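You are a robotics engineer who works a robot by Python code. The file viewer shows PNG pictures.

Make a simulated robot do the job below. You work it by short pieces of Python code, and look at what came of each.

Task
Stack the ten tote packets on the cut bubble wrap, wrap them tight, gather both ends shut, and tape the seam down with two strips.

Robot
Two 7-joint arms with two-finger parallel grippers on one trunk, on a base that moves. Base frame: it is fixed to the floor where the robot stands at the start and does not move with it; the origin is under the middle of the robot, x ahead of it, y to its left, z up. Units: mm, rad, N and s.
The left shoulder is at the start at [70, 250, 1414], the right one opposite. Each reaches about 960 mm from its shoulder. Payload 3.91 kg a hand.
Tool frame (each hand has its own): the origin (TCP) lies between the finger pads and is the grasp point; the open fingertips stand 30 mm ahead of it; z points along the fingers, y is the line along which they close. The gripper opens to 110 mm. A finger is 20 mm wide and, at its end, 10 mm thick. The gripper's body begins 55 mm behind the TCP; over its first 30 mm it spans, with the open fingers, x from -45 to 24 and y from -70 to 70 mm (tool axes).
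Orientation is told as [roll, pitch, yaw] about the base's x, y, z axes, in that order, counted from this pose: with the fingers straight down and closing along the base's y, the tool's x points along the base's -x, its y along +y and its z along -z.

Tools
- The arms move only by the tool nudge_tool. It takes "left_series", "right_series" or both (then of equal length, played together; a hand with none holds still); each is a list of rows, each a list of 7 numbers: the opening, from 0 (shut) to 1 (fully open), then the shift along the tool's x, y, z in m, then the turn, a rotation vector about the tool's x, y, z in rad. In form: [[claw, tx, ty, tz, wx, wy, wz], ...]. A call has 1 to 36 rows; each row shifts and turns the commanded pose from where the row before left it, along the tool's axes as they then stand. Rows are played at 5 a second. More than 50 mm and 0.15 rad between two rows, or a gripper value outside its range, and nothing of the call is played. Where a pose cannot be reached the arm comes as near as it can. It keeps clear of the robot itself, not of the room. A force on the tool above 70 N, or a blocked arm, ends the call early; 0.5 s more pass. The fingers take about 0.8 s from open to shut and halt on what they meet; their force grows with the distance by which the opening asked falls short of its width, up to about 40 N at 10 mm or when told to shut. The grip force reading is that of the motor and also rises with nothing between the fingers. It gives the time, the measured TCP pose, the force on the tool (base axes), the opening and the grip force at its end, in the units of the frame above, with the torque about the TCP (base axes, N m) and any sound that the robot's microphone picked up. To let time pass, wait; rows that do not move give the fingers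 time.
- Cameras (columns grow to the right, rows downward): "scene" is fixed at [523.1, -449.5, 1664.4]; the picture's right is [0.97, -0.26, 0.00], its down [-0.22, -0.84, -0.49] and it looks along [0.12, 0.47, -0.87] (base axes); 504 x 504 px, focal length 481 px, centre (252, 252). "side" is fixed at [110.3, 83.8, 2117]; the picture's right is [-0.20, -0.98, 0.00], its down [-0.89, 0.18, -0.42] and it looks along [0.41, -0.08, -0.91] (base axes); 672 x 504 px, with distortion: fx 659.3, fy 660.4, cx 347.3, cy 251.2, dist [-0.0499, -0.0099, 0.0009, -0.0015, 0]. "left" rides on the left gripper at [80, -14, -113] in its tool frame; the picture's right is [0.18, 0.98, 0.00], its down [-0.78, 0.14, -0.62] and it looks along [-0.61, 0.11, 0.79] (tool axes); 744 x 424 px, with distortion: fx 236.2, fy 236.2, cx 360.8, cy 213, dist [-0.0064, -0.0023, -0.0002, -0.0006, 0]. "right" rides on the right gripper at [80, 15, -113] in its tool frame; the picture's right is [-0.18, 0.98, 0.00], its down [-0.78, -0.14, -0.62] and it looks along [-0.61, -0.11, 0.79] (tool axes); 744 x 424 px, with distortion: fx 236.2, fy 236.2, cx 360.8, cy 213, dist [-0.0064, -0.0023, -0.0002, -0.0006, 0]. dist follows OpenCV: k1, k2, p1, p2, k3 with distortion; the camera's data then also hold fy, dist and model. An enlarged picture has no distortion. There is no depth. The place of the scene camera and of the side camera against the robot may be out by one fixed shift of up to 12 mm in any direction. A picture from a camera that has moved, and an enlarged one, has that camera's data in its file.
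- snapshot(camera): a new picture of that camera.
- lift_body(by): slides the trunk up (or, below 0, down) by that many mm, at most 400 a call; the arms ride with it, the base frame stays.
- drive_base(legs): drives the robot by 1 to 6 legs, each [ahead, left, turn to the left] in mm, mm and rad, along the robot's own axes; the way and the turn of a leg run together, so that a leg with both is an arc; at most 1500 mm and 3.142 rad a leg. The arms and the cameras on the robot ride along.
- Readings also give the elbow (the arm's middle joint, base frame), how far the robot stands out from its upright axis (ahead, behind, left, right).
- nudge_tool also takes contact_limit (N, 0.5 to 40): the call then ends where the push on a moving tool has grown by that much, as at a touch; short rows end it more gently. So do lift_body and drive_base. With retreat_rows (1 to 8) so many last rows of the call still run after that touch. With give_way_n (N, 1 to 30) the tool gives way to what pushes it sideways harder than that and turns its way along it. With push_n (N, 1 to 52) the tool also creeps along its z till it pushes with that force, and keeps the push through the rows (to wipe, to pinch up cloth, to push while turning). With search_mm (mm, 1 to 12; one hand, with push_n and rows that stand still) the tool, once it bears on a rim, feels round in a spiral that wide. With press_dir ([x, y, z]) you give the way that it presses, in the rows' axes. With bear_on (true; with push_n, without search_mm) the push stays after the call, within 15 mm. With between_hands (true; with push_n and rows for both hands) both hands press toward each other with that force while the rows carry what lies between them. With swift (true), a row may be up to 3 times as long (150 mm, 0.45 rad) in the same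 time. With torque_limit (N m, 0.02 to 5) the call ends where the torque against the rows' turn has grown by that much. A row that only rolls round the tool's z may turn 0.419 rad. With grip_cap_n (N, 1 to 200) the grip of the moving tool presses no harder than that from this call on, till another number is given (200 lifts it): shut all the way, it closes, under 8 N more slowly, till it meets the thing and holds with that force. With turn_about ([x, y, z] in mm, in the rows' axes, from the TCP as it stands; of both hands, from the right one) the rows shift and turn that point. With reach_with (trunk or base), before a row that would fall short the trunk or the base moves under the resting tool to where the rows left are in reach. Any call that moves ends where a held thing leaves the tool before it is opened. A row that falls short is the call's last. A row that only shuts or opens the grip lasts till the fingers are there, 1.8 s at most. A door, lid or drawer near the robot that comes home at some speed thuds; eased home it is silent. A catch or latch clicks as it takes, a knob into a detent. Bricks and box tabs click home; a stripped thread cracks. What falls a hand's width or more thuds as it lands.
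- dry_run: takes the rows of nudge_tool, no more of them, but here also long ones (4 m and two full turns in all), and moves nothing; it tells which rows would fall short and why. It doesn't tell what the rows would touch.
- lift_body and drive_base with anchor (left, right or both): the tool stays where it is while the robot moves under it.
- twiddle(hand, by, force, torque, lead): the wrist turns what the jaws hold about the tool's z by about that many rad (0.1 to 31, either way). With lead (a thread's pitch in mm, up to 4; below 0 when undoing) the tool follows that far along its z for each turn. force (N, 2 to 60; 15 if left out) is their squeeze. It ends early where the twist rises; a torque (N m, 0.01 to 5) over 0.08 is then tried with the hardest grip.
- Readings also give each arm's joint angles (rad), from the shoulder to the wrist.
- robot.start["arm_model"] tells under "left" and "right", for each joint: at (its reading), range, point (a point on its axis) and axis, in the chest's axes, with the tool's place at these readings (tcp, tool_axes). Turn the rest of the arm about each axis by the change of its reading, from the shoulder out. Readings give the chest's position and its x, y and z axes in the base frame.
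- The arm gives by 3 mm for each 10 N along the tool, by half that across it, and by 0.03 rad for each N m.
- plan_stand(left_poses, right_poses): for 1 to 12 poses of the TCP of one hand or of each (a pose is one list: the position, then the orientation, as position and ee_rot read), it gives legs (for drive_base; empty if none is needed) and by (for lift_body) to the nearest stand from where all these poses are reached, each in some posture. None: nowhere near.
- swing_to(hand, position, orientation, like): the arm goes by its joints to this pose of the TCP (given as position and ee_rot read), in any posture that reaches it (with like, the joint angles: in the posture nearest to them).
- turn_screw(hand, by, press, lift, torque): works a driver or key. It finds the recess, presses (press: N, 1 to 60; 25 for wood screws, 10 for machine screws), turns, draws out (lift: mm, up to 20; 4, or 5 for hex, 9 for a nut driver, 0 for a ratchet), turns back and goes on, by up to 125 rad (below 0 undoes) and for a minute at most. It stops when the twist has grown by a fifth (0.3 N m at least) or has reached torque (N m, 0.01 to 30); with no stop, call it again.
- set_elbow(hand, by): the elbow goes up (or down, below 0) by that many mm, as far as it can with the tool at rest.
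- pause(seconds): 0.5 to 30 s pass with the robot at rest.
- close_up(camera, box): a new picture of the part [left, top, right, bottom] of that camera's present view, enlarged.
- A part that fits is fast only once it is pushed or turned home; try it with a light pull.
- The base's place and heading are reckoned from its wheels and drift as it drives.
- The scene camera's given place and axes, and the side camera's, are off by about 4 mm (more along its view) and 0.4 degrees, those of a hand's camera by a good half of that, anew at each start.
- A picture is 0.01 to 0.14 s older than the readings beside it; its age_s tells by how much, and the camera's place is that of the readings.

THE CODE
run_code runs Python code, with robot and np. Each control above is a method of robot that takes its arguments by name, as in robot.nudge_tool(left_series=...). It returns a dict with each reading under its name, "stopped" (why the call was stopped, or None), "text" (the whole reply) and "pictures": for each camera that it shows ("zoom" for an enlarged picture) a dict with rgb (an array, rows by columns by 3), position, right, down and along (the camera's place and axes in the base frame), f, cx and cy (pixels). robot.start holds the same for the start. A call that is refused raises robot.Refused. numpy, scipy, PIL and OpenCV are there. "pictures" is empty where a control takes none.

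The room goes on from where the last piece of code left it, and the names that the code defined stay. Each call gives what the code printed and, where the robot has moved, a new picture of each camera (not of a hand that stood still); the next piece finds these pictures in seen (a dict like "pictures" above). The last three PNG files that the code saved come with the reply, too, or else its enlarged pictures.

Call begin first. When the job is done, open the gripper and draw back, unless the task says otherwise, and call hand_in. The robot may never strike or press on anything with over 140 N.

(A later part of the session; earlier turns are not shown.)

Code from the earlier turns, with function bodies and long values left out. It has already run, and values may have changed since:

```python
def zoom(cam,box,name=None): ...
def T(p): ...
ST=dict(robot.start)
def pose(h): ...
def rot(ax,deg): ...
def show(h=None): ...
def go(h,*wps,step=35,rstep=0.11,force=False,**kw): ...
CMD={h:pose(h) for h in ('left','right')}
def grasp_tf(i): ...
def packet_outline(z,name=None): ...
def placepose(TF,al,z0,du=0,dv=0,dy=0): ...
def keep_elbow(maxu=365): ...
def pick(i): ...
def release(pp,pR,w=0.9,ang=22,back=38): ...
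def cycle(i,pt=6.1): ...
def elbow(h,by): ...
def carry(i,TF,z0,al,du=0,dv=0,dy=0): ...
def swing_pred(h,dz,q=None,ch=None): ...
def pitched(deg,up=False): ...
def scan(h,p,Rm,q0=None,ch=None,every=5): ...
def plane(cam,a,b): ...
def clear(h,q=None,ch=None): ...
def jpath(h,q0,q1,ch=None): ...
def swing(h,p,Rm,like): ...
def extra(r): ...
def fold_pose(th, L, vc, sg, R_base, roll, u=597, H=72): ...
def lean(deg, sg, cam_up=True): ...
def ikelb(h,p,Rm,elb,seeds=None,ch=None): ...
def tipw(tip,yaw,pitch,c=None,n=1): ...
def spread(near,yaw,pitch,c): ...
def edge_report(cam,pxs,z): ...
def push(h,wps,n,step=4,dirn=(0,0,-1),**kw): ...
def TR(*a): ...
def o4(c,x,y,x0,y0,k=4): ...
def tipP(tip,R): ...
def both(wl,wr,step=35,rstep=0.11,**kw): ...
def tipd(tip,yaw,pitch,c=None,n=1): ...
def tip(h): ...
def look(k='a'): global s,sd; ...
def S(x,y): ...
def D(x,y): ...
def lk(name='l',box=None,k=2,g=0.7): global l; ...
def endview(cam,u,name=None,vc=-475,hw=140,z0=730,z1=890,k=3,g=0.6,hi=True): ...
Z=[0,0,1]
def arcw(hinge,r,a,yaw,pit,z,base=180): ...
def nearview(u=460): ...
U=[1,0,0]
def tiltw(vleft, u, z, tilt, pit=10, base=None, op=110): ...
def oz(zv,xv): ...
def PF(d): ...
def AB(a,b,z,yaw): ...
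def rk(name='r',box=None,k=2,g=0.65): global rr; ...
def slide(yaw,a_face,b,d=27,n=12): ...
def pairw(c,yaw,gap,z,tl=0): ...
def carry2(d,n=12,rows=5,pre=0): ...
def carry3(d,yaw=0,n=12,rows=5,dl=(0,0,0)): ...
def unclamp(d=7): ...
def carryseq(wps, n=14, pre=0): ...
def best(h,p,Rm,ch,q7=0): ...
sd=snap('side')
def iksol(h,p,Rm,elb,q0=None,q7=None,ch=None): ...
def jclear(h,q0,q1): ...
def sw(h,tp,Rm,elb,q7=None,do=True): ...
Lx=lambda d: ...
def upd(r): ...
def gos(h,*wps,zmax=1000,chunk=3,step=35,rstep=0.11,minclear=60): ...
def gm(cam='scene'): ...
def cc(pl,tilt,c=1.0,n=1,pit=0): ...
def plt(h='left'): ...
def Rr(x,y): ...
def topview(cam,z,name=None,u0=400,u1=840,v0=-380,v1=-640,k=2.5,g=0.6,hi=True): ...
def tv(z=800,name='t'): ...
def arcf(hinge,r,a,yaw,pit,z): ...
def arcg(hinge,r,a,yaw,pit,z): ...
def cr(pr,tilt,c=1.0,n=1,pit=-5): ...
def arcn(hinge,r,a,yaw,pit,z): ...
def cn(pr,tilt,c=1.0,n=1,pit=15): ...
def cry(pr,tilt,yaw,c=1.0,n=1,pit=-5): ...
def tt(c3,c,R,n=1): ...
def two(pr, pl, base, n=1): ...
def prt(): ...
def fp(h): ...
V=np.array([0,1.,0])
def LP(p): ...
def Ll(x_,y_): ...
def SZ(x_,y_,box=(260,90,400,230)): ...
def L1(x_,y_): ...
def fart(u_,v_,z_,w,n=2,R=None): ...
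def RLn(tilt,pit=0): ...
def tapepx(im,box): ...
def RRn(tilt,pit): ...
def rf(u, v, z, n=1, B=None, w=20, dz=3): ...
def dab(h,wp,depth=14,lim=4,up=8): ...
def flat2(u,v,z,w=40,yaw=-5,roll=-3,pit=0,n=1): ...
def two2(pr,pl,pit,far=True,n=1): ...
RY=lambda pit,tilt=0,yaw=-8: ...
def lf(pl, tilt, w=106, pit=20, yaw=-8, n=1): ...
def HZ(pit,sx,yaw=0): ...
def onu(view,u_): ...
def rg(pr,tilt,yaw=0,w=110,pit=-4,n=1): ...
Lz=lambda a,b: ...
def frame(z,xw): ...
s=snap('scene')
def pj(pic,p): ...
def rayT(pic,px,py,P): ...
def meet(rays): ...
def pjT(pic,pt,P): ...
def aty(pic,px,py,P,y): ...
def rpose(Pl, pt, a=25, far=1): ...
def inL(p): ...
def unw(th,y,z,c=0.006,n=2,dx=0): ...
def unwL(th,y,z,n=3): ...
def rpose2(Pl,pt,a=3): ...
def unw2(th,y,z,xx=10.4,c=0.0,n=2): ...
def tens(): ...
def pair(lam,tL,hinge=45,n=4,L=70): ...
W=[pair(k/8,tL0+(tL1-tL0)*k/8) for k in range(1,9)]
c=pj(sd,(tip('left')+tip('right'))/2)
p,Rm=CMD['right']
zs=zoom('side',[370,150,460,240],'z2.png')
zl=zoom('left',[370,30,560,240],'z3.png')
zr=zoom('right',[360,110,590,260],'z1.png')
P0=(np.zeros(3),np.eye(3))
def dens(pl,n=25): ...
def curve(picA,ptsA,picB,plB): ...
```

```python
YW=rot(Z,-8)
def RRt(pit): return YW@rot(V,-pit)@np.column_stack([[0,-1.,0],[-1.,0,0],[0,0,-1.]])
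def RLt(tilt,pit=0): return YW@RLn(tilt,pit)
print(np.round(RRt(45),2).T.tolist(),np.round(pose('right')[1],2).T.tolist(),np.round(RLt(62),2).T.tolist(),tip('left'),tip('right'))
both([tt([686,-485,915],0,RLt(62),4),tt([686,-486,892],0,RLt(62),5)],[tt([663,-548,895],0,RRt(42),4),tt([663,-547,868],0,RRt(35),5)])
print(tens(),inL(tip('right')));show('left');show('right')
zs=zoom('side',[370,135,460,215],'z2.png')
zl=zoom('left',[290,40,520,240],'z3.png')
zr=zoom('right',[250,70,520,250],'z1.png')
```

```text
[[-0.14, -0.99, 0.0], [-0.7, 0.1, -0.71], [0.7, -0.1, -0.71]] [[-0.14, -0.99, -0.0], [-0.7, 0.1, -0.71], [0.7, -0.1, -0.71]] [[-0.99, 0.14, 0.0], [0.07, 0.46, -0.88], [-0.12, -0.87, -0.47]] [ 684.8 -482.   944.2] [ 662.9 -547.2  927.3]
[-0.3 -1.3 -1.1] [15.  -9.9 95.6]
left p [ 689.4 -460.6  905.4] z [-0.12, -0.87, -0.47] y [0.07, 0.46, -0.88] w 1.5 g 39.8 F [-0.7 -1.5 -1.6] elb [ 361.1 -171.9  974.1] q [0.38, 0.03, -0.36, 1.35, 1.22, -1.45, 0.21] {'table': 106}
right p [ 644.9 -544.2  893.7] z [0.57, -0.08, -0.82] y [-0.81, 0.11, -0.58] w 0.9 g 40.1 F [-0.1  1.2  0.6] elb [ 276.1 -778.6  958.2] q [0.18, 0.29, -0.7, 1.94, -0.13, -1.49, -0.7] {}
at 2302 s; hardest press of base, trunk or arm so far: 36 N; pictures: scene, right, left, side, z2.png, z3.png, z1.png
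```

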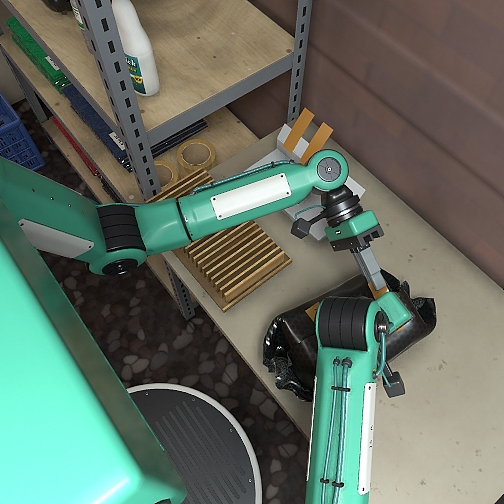

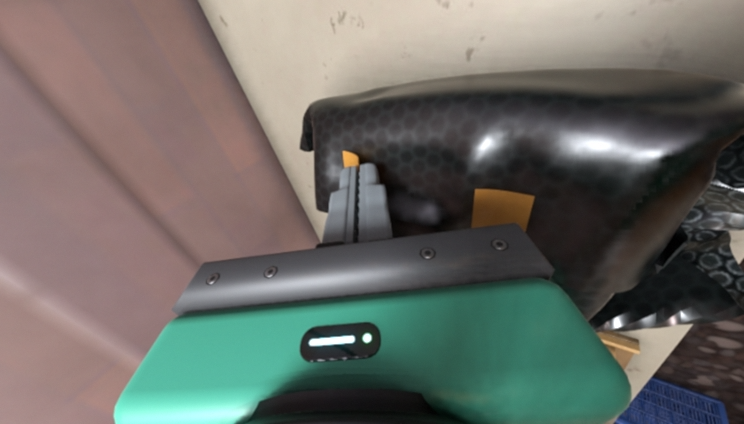

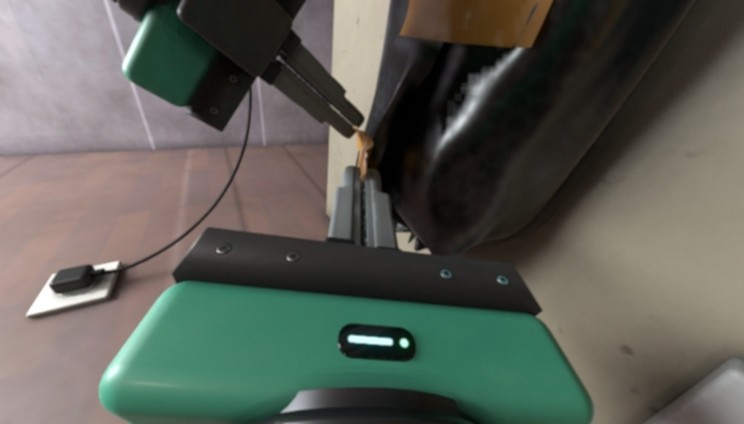

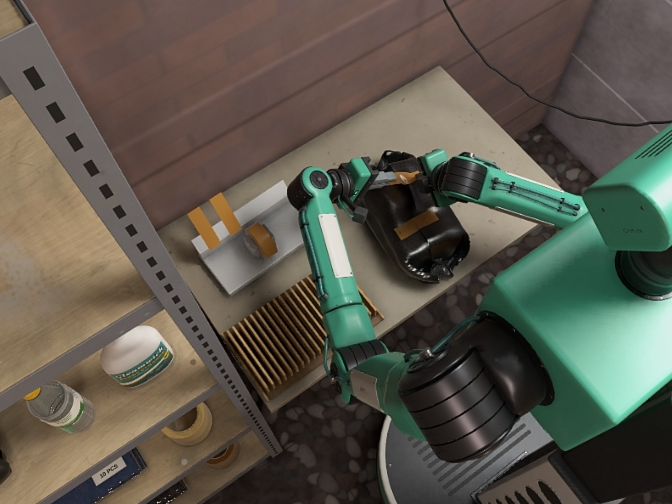

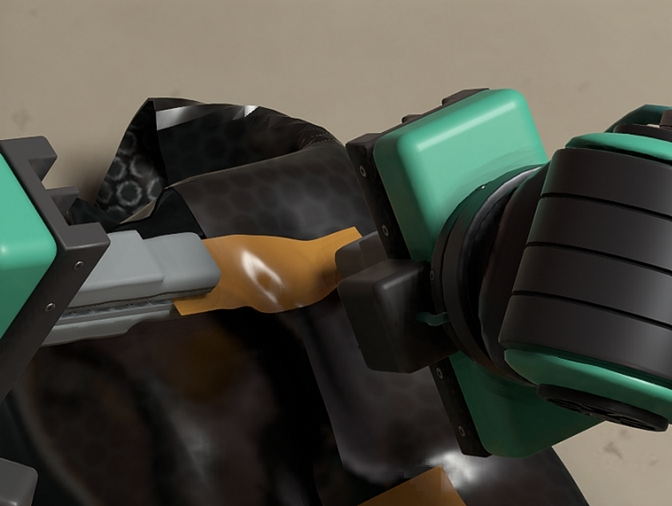

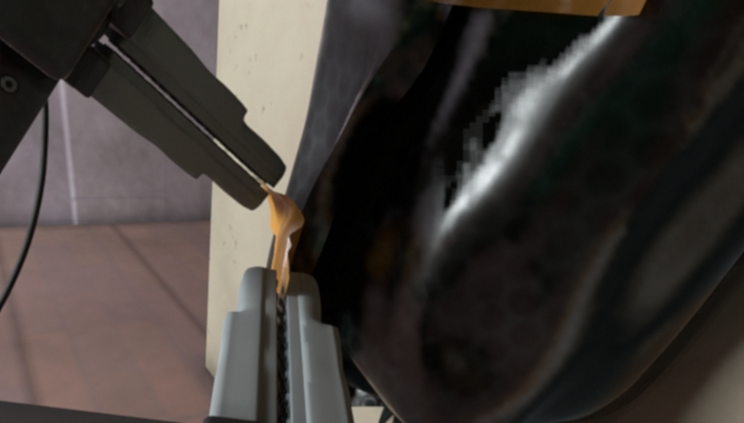

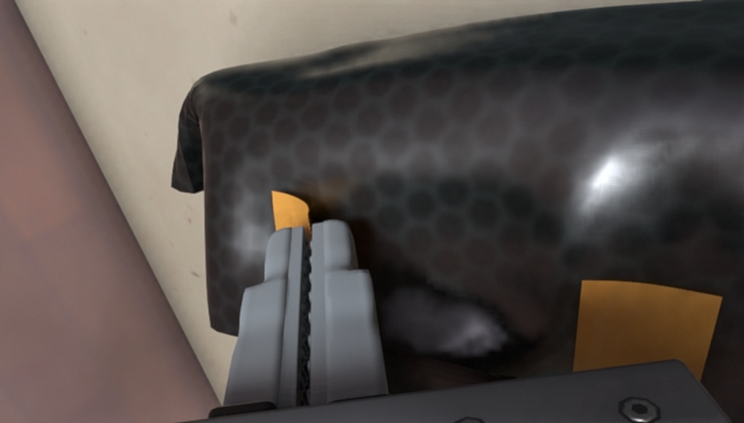

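```python
both([tt([686,-485,879],0,RLt(62),5)],[tt([665,-546,856],0,RRt(22),5)])
print(tens(),inL(tip('right')),np.round(T(ST['right_force']),1),ST['right_width'])
both([tt([686,-483,870],0,RLt(62),5)],[tt([666,-545,848],0,RRt(4),5)])
print(tens(),inL(tip('right')),np.round(T(ST['right_force']),1),ST['right_width']);show('left');show('right')
zs=zoom('side',[370,135,460,215],'z2.png')
zl=zoom('left',[290,40,520,240],'z3.png')
zr=zoom('right',[250,70,520,250],'z1.png')
```

```text
[-0.3 -1.8 -0.8] [ 11.  -11.3  96.8] [0.3 2.2 1.3] 0.9
[-2.6 -2.1 -0.8] [ 11.6 -11.1  96.3] [2.4 2.1 1. ] 0.9
left p [ 689.5 -456.4  884. ] z [-0.13, -0.87, -0.47] y [0.07, 0.46, -0.88] w 1.5 g 40.2 F [-2.8 -2.1 -0.7] elb [ 360.6 -172.6  972.4] q [0.38, 0.03, -0.36, 1.3, 1.22, -1.43, 0.15] {'table': 86}
right p [ 663.1 -543.8  878.5] z [0.07, -0.01, -1.0] y [-0.99, 0.14, -0.07] w 0.9 g 40.1 F [2.4 2.1 1. ] elb [ 347.2 -737.3  971.9] q [0.36, 0.18, -0.55, 1.69, 0.3, -1.84, -0.85] {}
at 2305 s; hardest press of base, trunk or arm so far: 36 N; pictures: scene, right, left, side, z2.png, z3.png, z1.png
```

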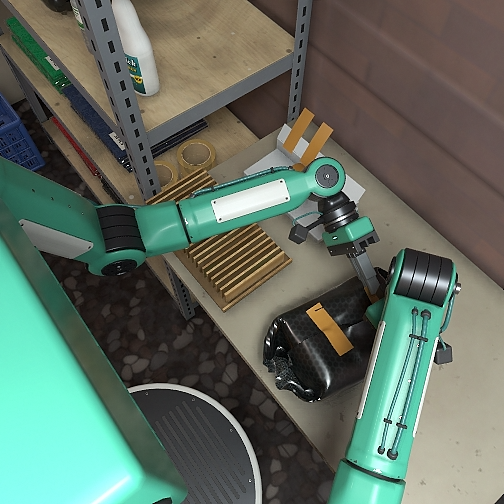

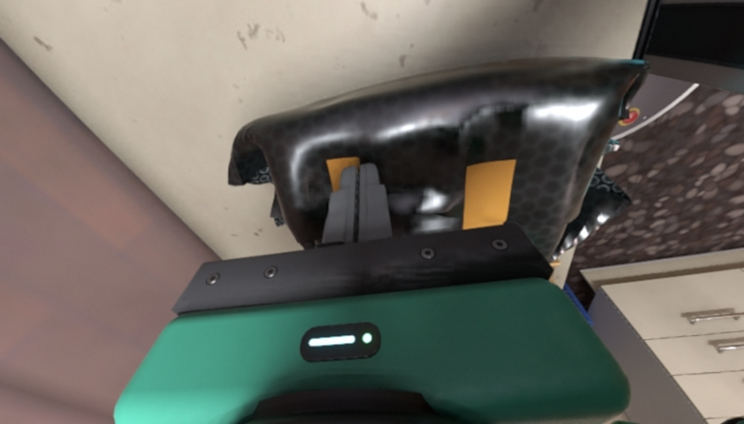

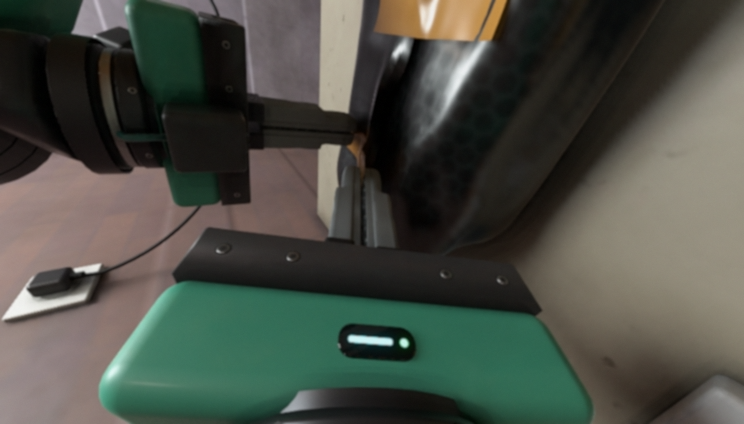

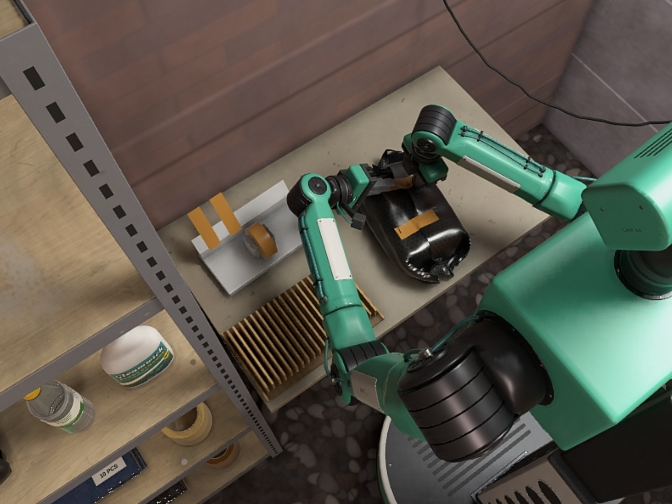

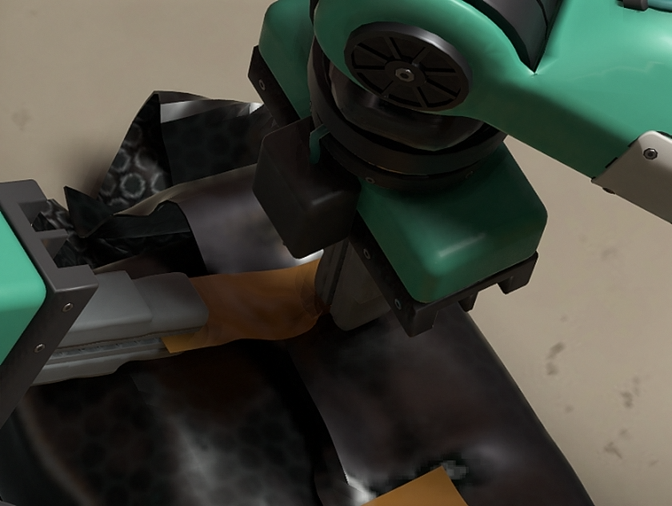

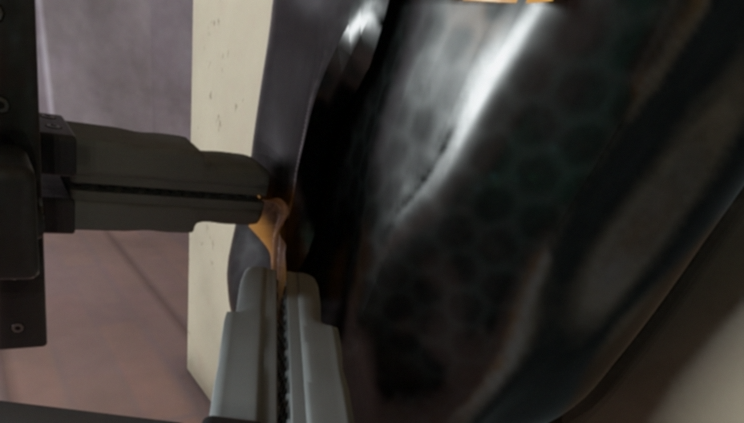

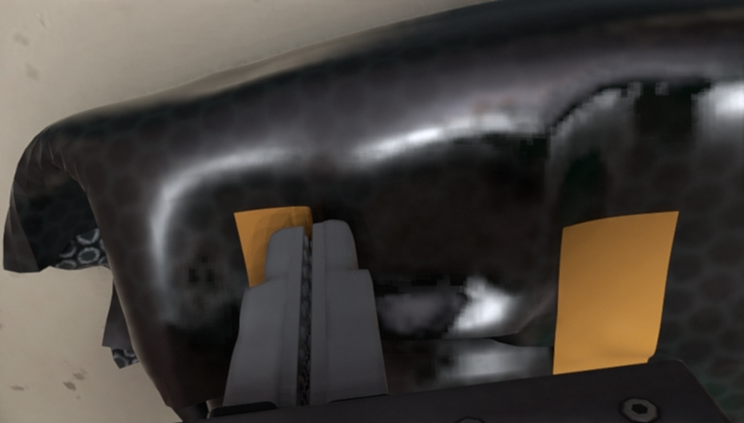

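```python
def rfar(u_,v_,z_,w,pit=-6,n=2):
    # right hand placed by the inner tip point of its far finger
    R=RRt(pit);return tt(np.array([u_,v_,z_])+w/2*R[:,1],w/110,R,n)
both([tt([683,-485,866],0,RLt(62),3)],[rfar(666,-545,844,0,-2,3)])
print(tens(),np.round(T(ST['right_force']),1))
r=go('right',rfar(666,-545,832,0,-2,2),step=2,contact_limit=3)
z_=tip('right')[2];print('contact',tip('right'),np.round(T(ST['right_force']),1),bool(r['stopped']))
go('right',rfar(666,-545,z_,8,-5,2),rfar(666,-545,z_,24,-8,3),rfar(658,-544,z_+0.5,24,-8,3))
print(np.round(T(ST['right_force']),1),np.round(T(ST['left_force']),1))
go('right',rfar(658,-544,z_+12,24,-8,2))
show('right');show('left')
zs=zoom('side',[370,135,460,215],'z2.png')
zl=zoom('left',[290,40,520,240],'z3.png')
zr=zoom('right',[250,70,520,250],'z1.png')
```

```text
[-0.1 -1.2 -1.8] [0.1 1.8 3.5]
MSG ["stopped in row 3 (right hand): the force on the tool changed by as much as was asked; the commanded pose now lies on the row's line, as far along as the tool got"]
contact [ 665.9 -543.6  843.6] [0.  1.1 3.4] True
[0.7 0.3 0.2] [-0.1 -0.1 -0.4]
right p [ 651.7 -543.7  886.3] z [-0.14, 0.02, -0.99] y [-0.98, 0.14, 0.14] w 24.2 g 0.0 F [-0.2 -0.1 -0.7] elb [ 366.1 -724.9  971.4] q [0.4, 0.14, -0.51, 1.62, 0.42, -2.0, -0.86] {}
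left p [ 687.1 -459.1  880.2] z [-0.12, -0.87, -0.47] y [0.07, 0.46, -0.88] w 1.5 g 40.0 F [ 0.1 -0.6  0.5] elb [ 354.5 -170.3  965.4] q [0.37, 0.03, -0.36, 1.3, 1.22, -1.42, 0.15] {'table': 82}
at 2311 s; hardest press of base, trunk or arm so far: 36 N; pictures: scene, right, left, side, z2.png, z3.png, z1.png
```

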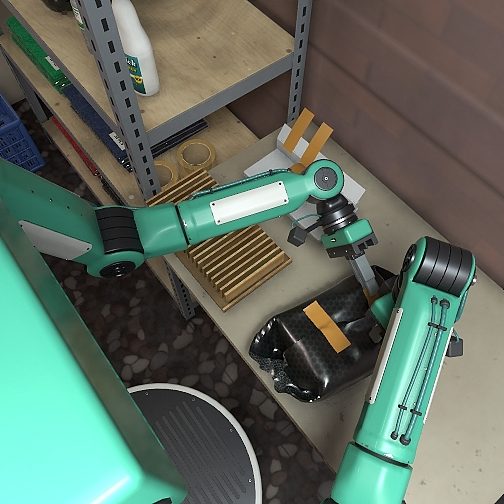

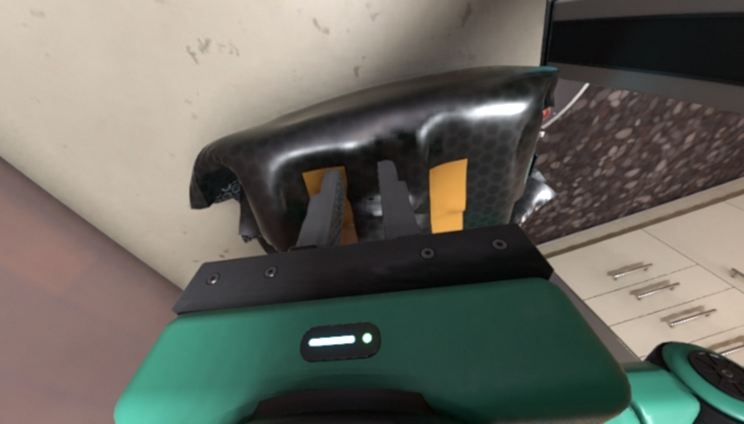

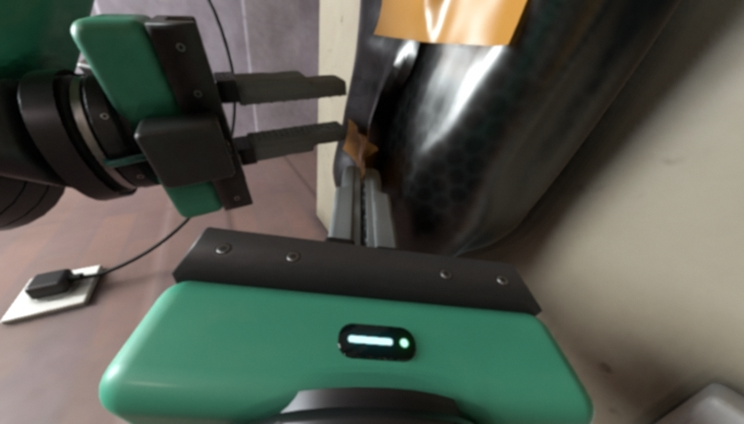

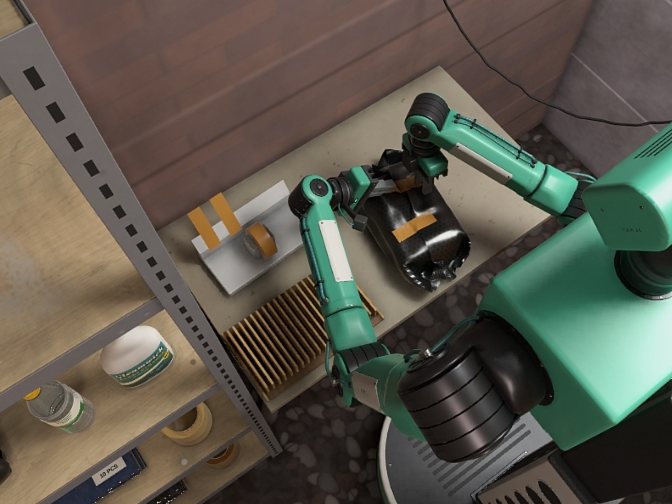

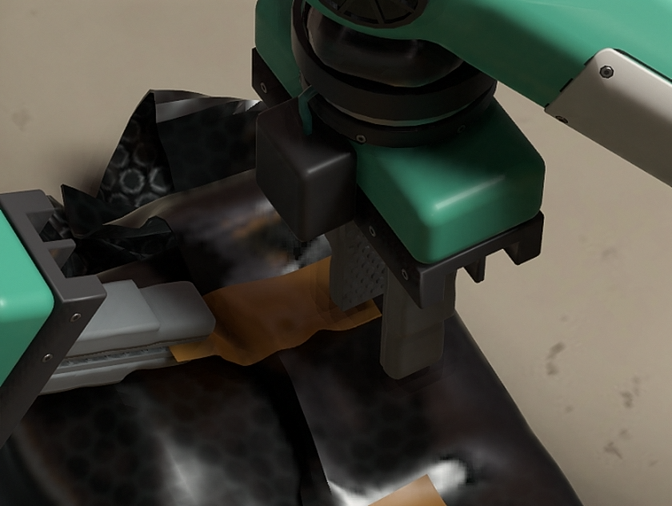

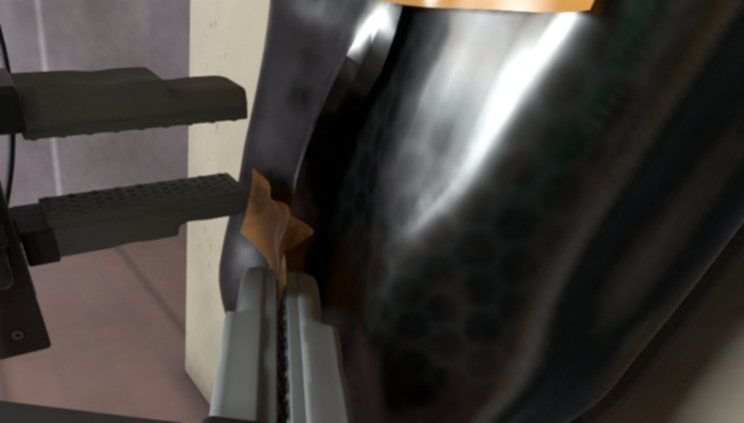

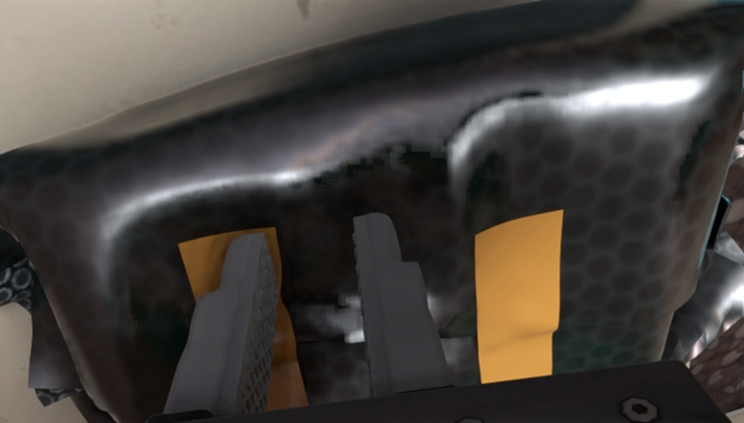

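```python
gos('right',rfar(660,-560,890,24,-5,2),rfar(690,-640,930,40,0,2),zmax=1000)
look('a');tv(835)
zl=zoom('left',[290,40,520,240],'z3.png')
print(np.round(T(ST['left_force']),1))
```

```text
[-0.5  0.  -0.1]
at 2314 s; hardest press of base, trunk or arm so far: 36 N; pictures: scene, right, side, a.png, t.png, z3.png
```

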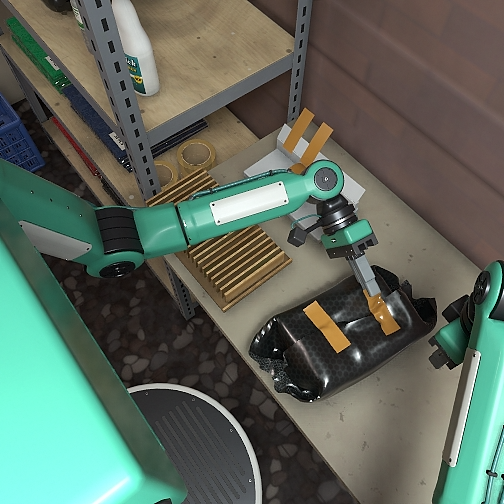

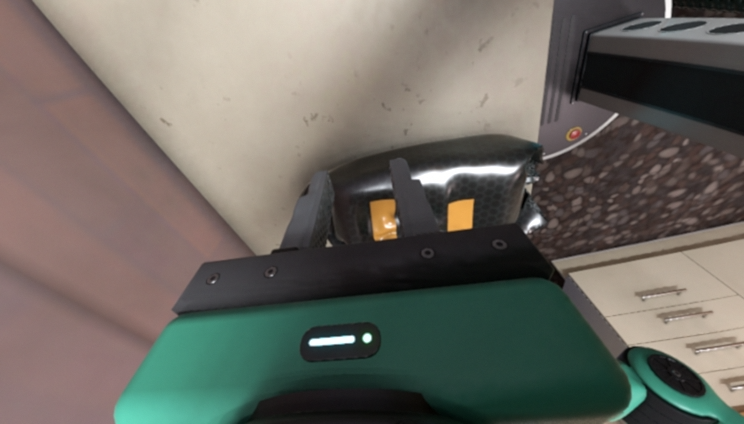

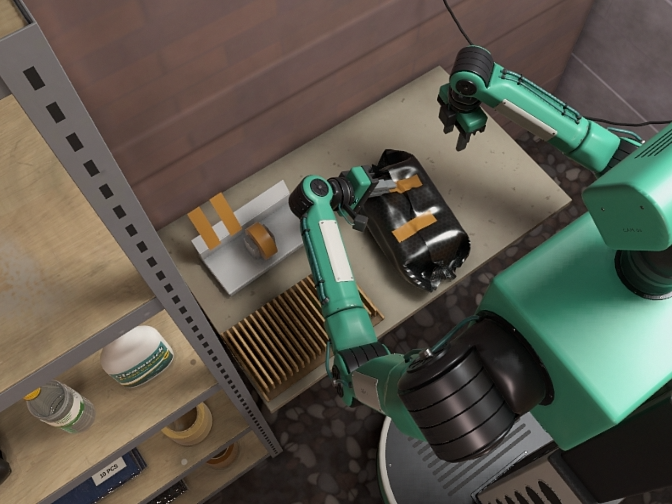

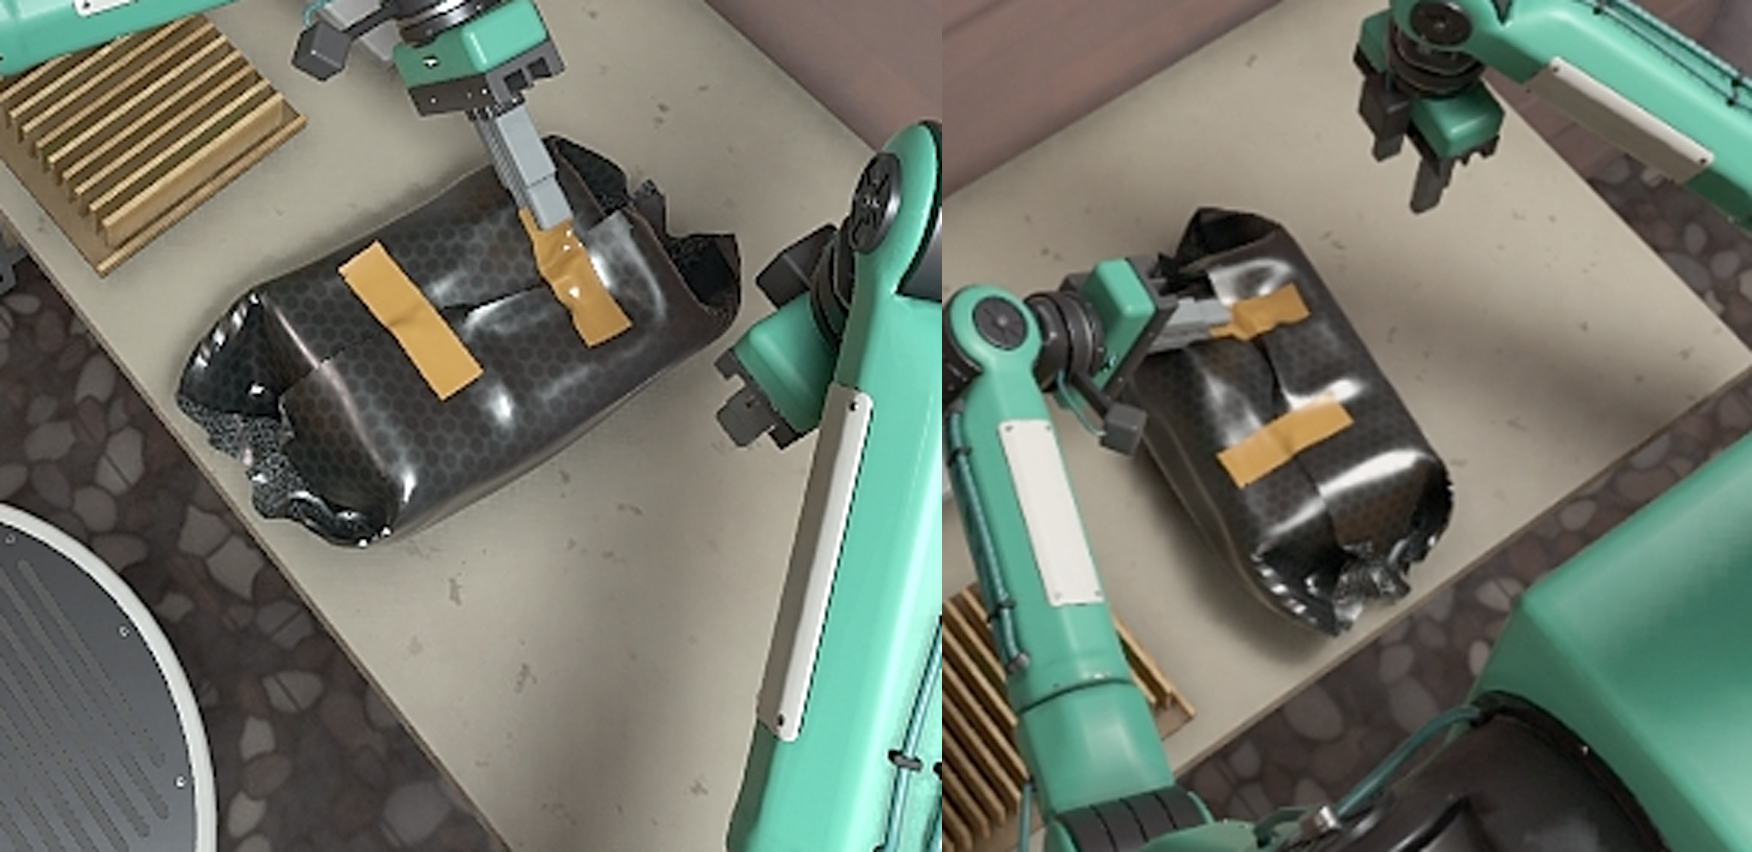

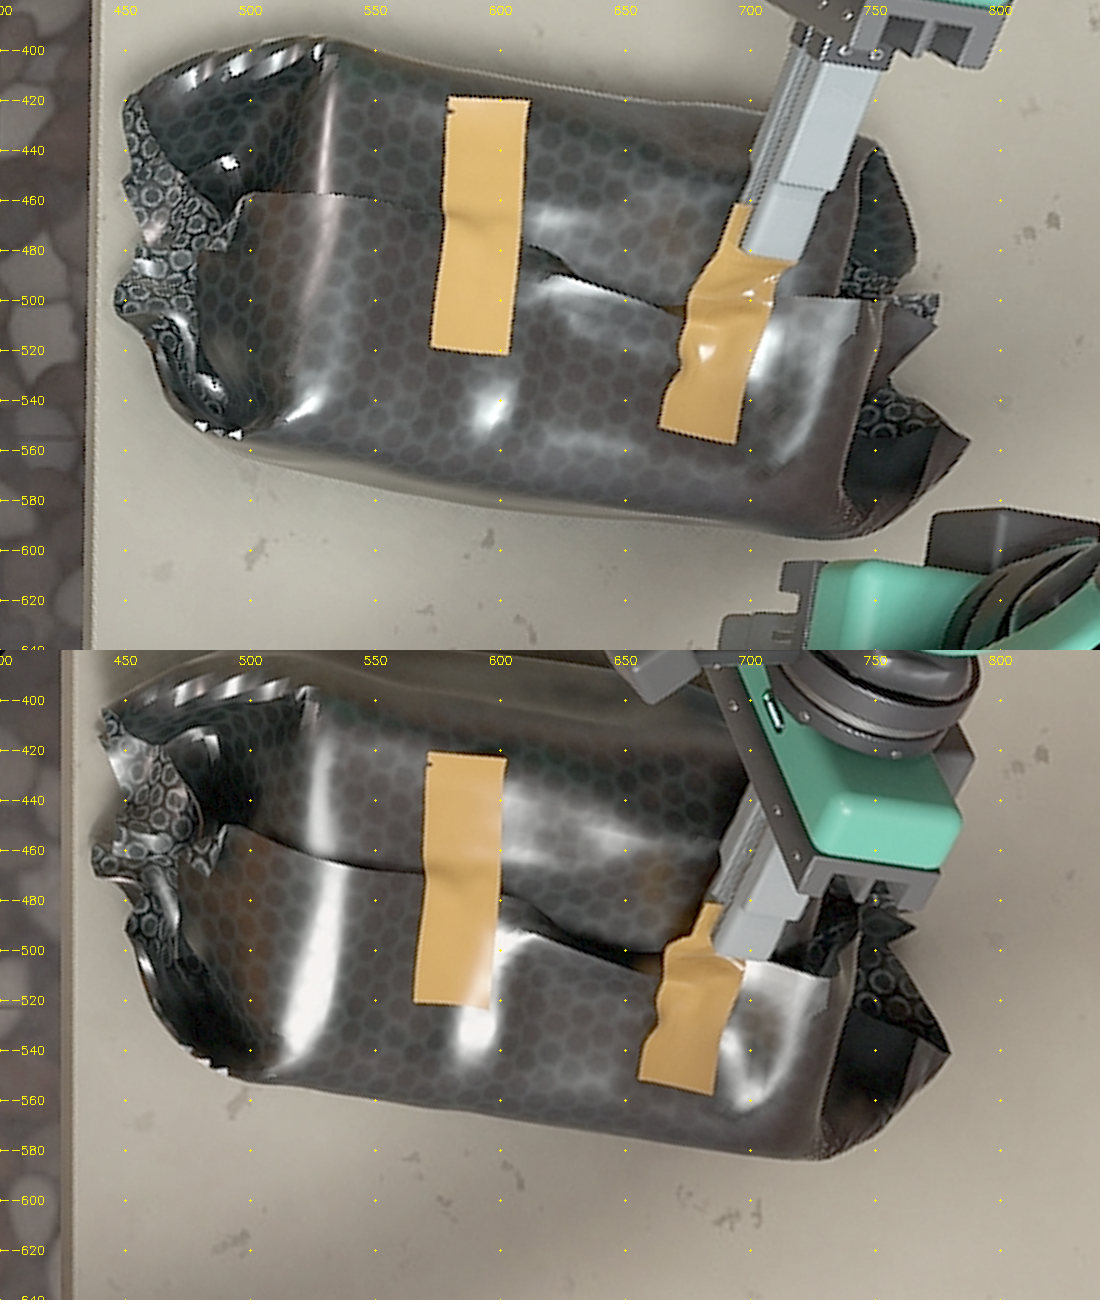

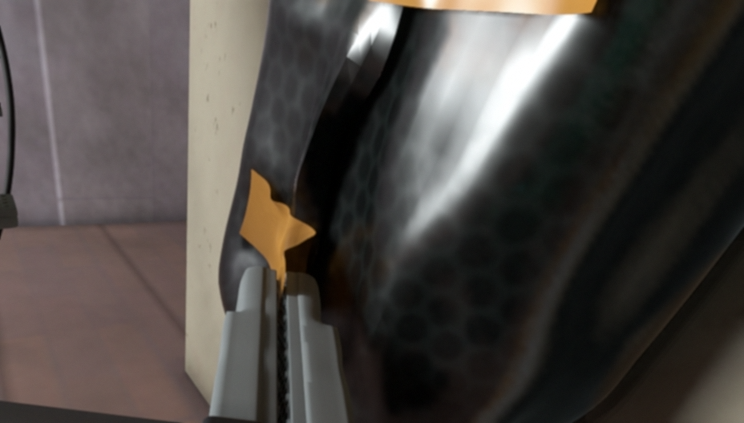

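```python
RPIN=YW@rot(U,40)@rot(V,-20)@np.column_stack([[0,-1.,0],[-1.,0,0],[0,0,-1.]]);print(np.round(RPIN,2).T)
gos('right',tt([640,-560,930],0.1,RPIN,3),tt([636,-490,900],0,RPIN,3),tt([636,-460,872],0,RPIN,4),zmax=1000,step=25)
show('right');show('left');print(tip('right'))
look('a')
zl=zoom('left',[270,0,560,240],'z3.png')
zr=zoom('right',[230,70,520,250],'z1.png')
```

```text
[[-0.1 -0.8 -0.6]
 [-0.9  0.3 -0.3]
 [ 0.4  0.6 -0.7]]
right p [ 622.9 -477.1  893.9] z [0.42, 0.55, -0.72] y [-0.9, 0.35, -0.26] w 0.2 g 30.1 F [0.5 0.3 0.1] elb [ 239.3 -782.4  952.6] q [0.08, 0.29, -0.52, 1.93, 0.54, -1.11, -0.73] {}
left p [ 686.7 -458.3  881.1] z [-0.12, -0.87, -0.47] y [0.07, 0.46, -0.88] w 1.5 g 40.0 F [ 0.1  1.  -0.2] elb [ 354.  -171.5  970.3] q [0.37, 0.03, -0.36, 1.3, 1.22, -1.42, 0.15] {'table': 82}
[ 635.6 -460.5  872.3]
at 2320 s; hardest press of base, trunk or arm so far: 36 N; pictures: scene, right, side, a.png, z3.png, z1.png
```

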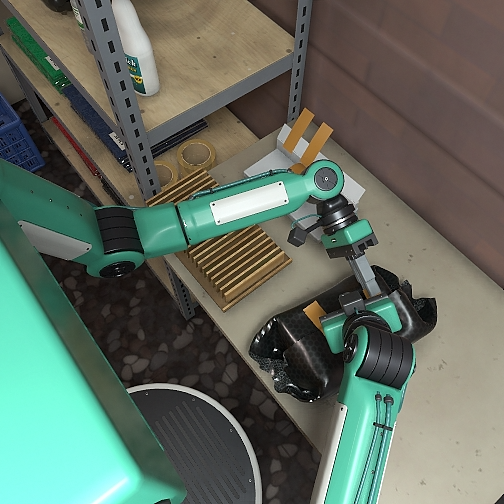

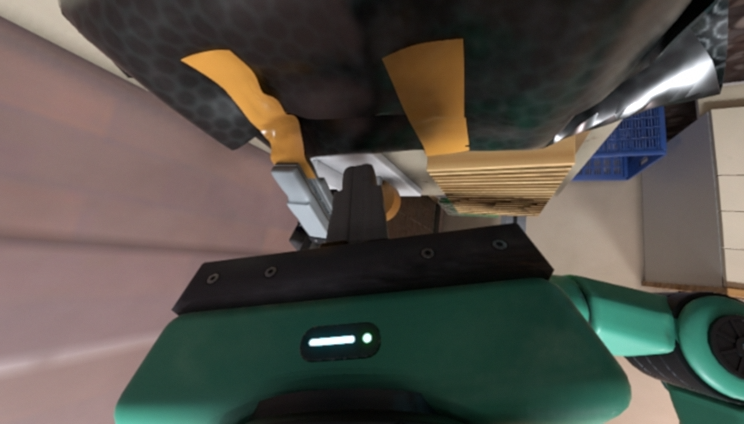

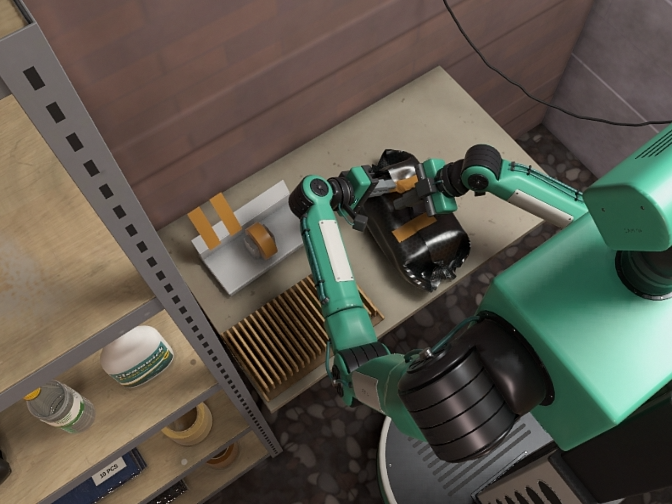

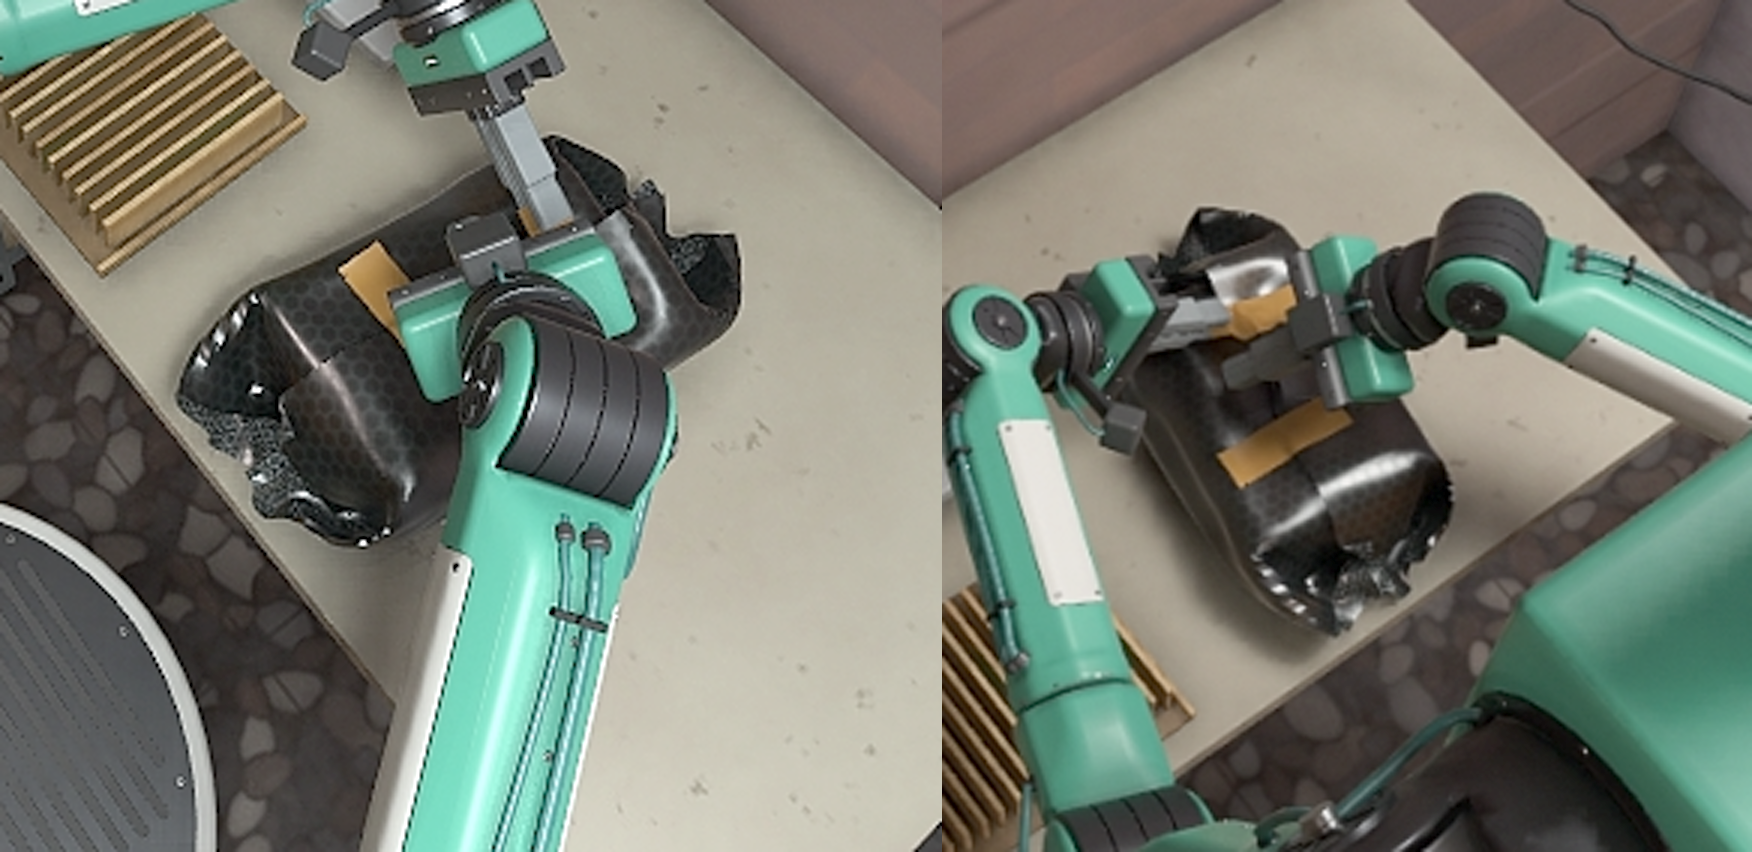

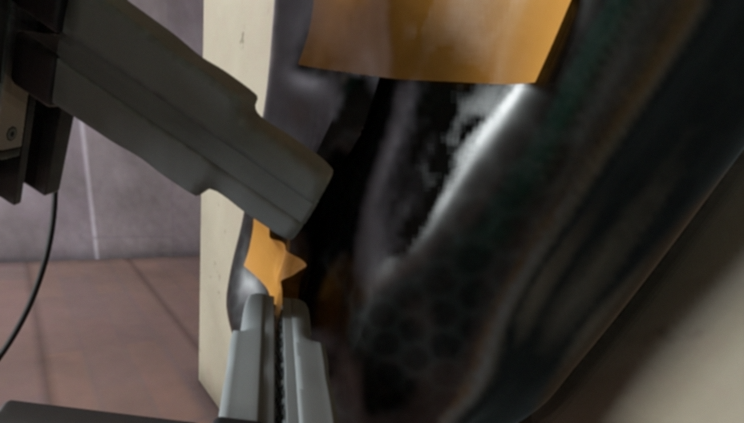

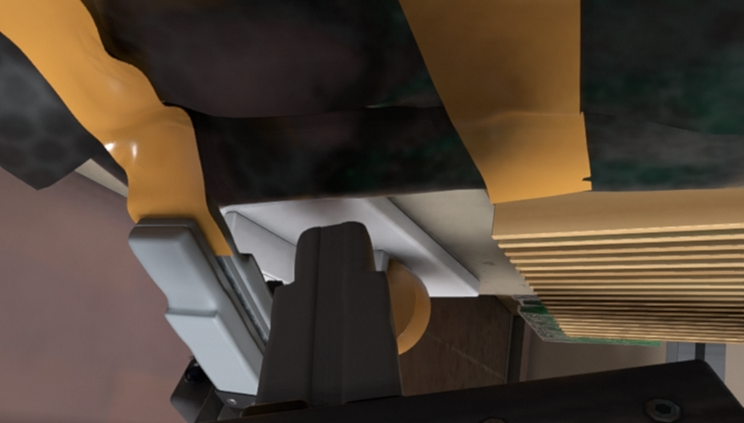

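```python
go('left',tt([686,-474,866],0,RLt(56),3),step=6);print(np.round(T(ST['left_force']),1))
go('right',tt([636,-455,860],0,RPIN,2),tt([636,-459,853],0,RPIN,2))
r=go('right',tt([635,-464,843],0,RPIN,2),step=2,contact_limit=2)
print('pin',tip('right'),np.round(T(ST['right_force']),1),bool(r['stopped']))
for k,v_ in enumerate([-469,-464,-460,-456]):
    go('left',tt([687+k*0.6,v_,864-k],0,RLt(54-2*k),2),step=6)
    F=T(ST['left_force']);print(tip('left'),np.round(F,1),np.round(T(ST['right_force']),1))
    if F[1]<-1.6: break
zs=zoom('side',[365,140,480,295],'z2.png')
zr=zoom('right',[170,0,520,220],'z1.png')
```

```text
[-0.  -0.3 -0.7]
MSG ["stopped in row 6 (right hand): the force on the tool changed by as much as was asked; the commanded pose now lies on the row's line, as far along as the tool got"]
pin [ 634.3 -463.7  845.7] [-0.2  1.   1.7] True
[ 687.7 -470.9  864.4] [-0.5 -0.6  0.8] [-0.8 -1.2  1.2]
[ 689.5 -464.1  862.6] [-0.5 -0.6  0.2] [ 0.4 -0.1  1.1]
[ 688.2 -460.8  862.1] [ 0.5 -0.9 -0.3] [-0.1 -0.2  1.7]
[ 687.8 -455.4  861.6] [-0.6 -1.5  0.1] [-0.1 -0.2  1.1]
at 2327 s; hardest press of base, trunk or arm so far: 36 N; pictures: scene, right, left, side, z2.png, z1.png
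```

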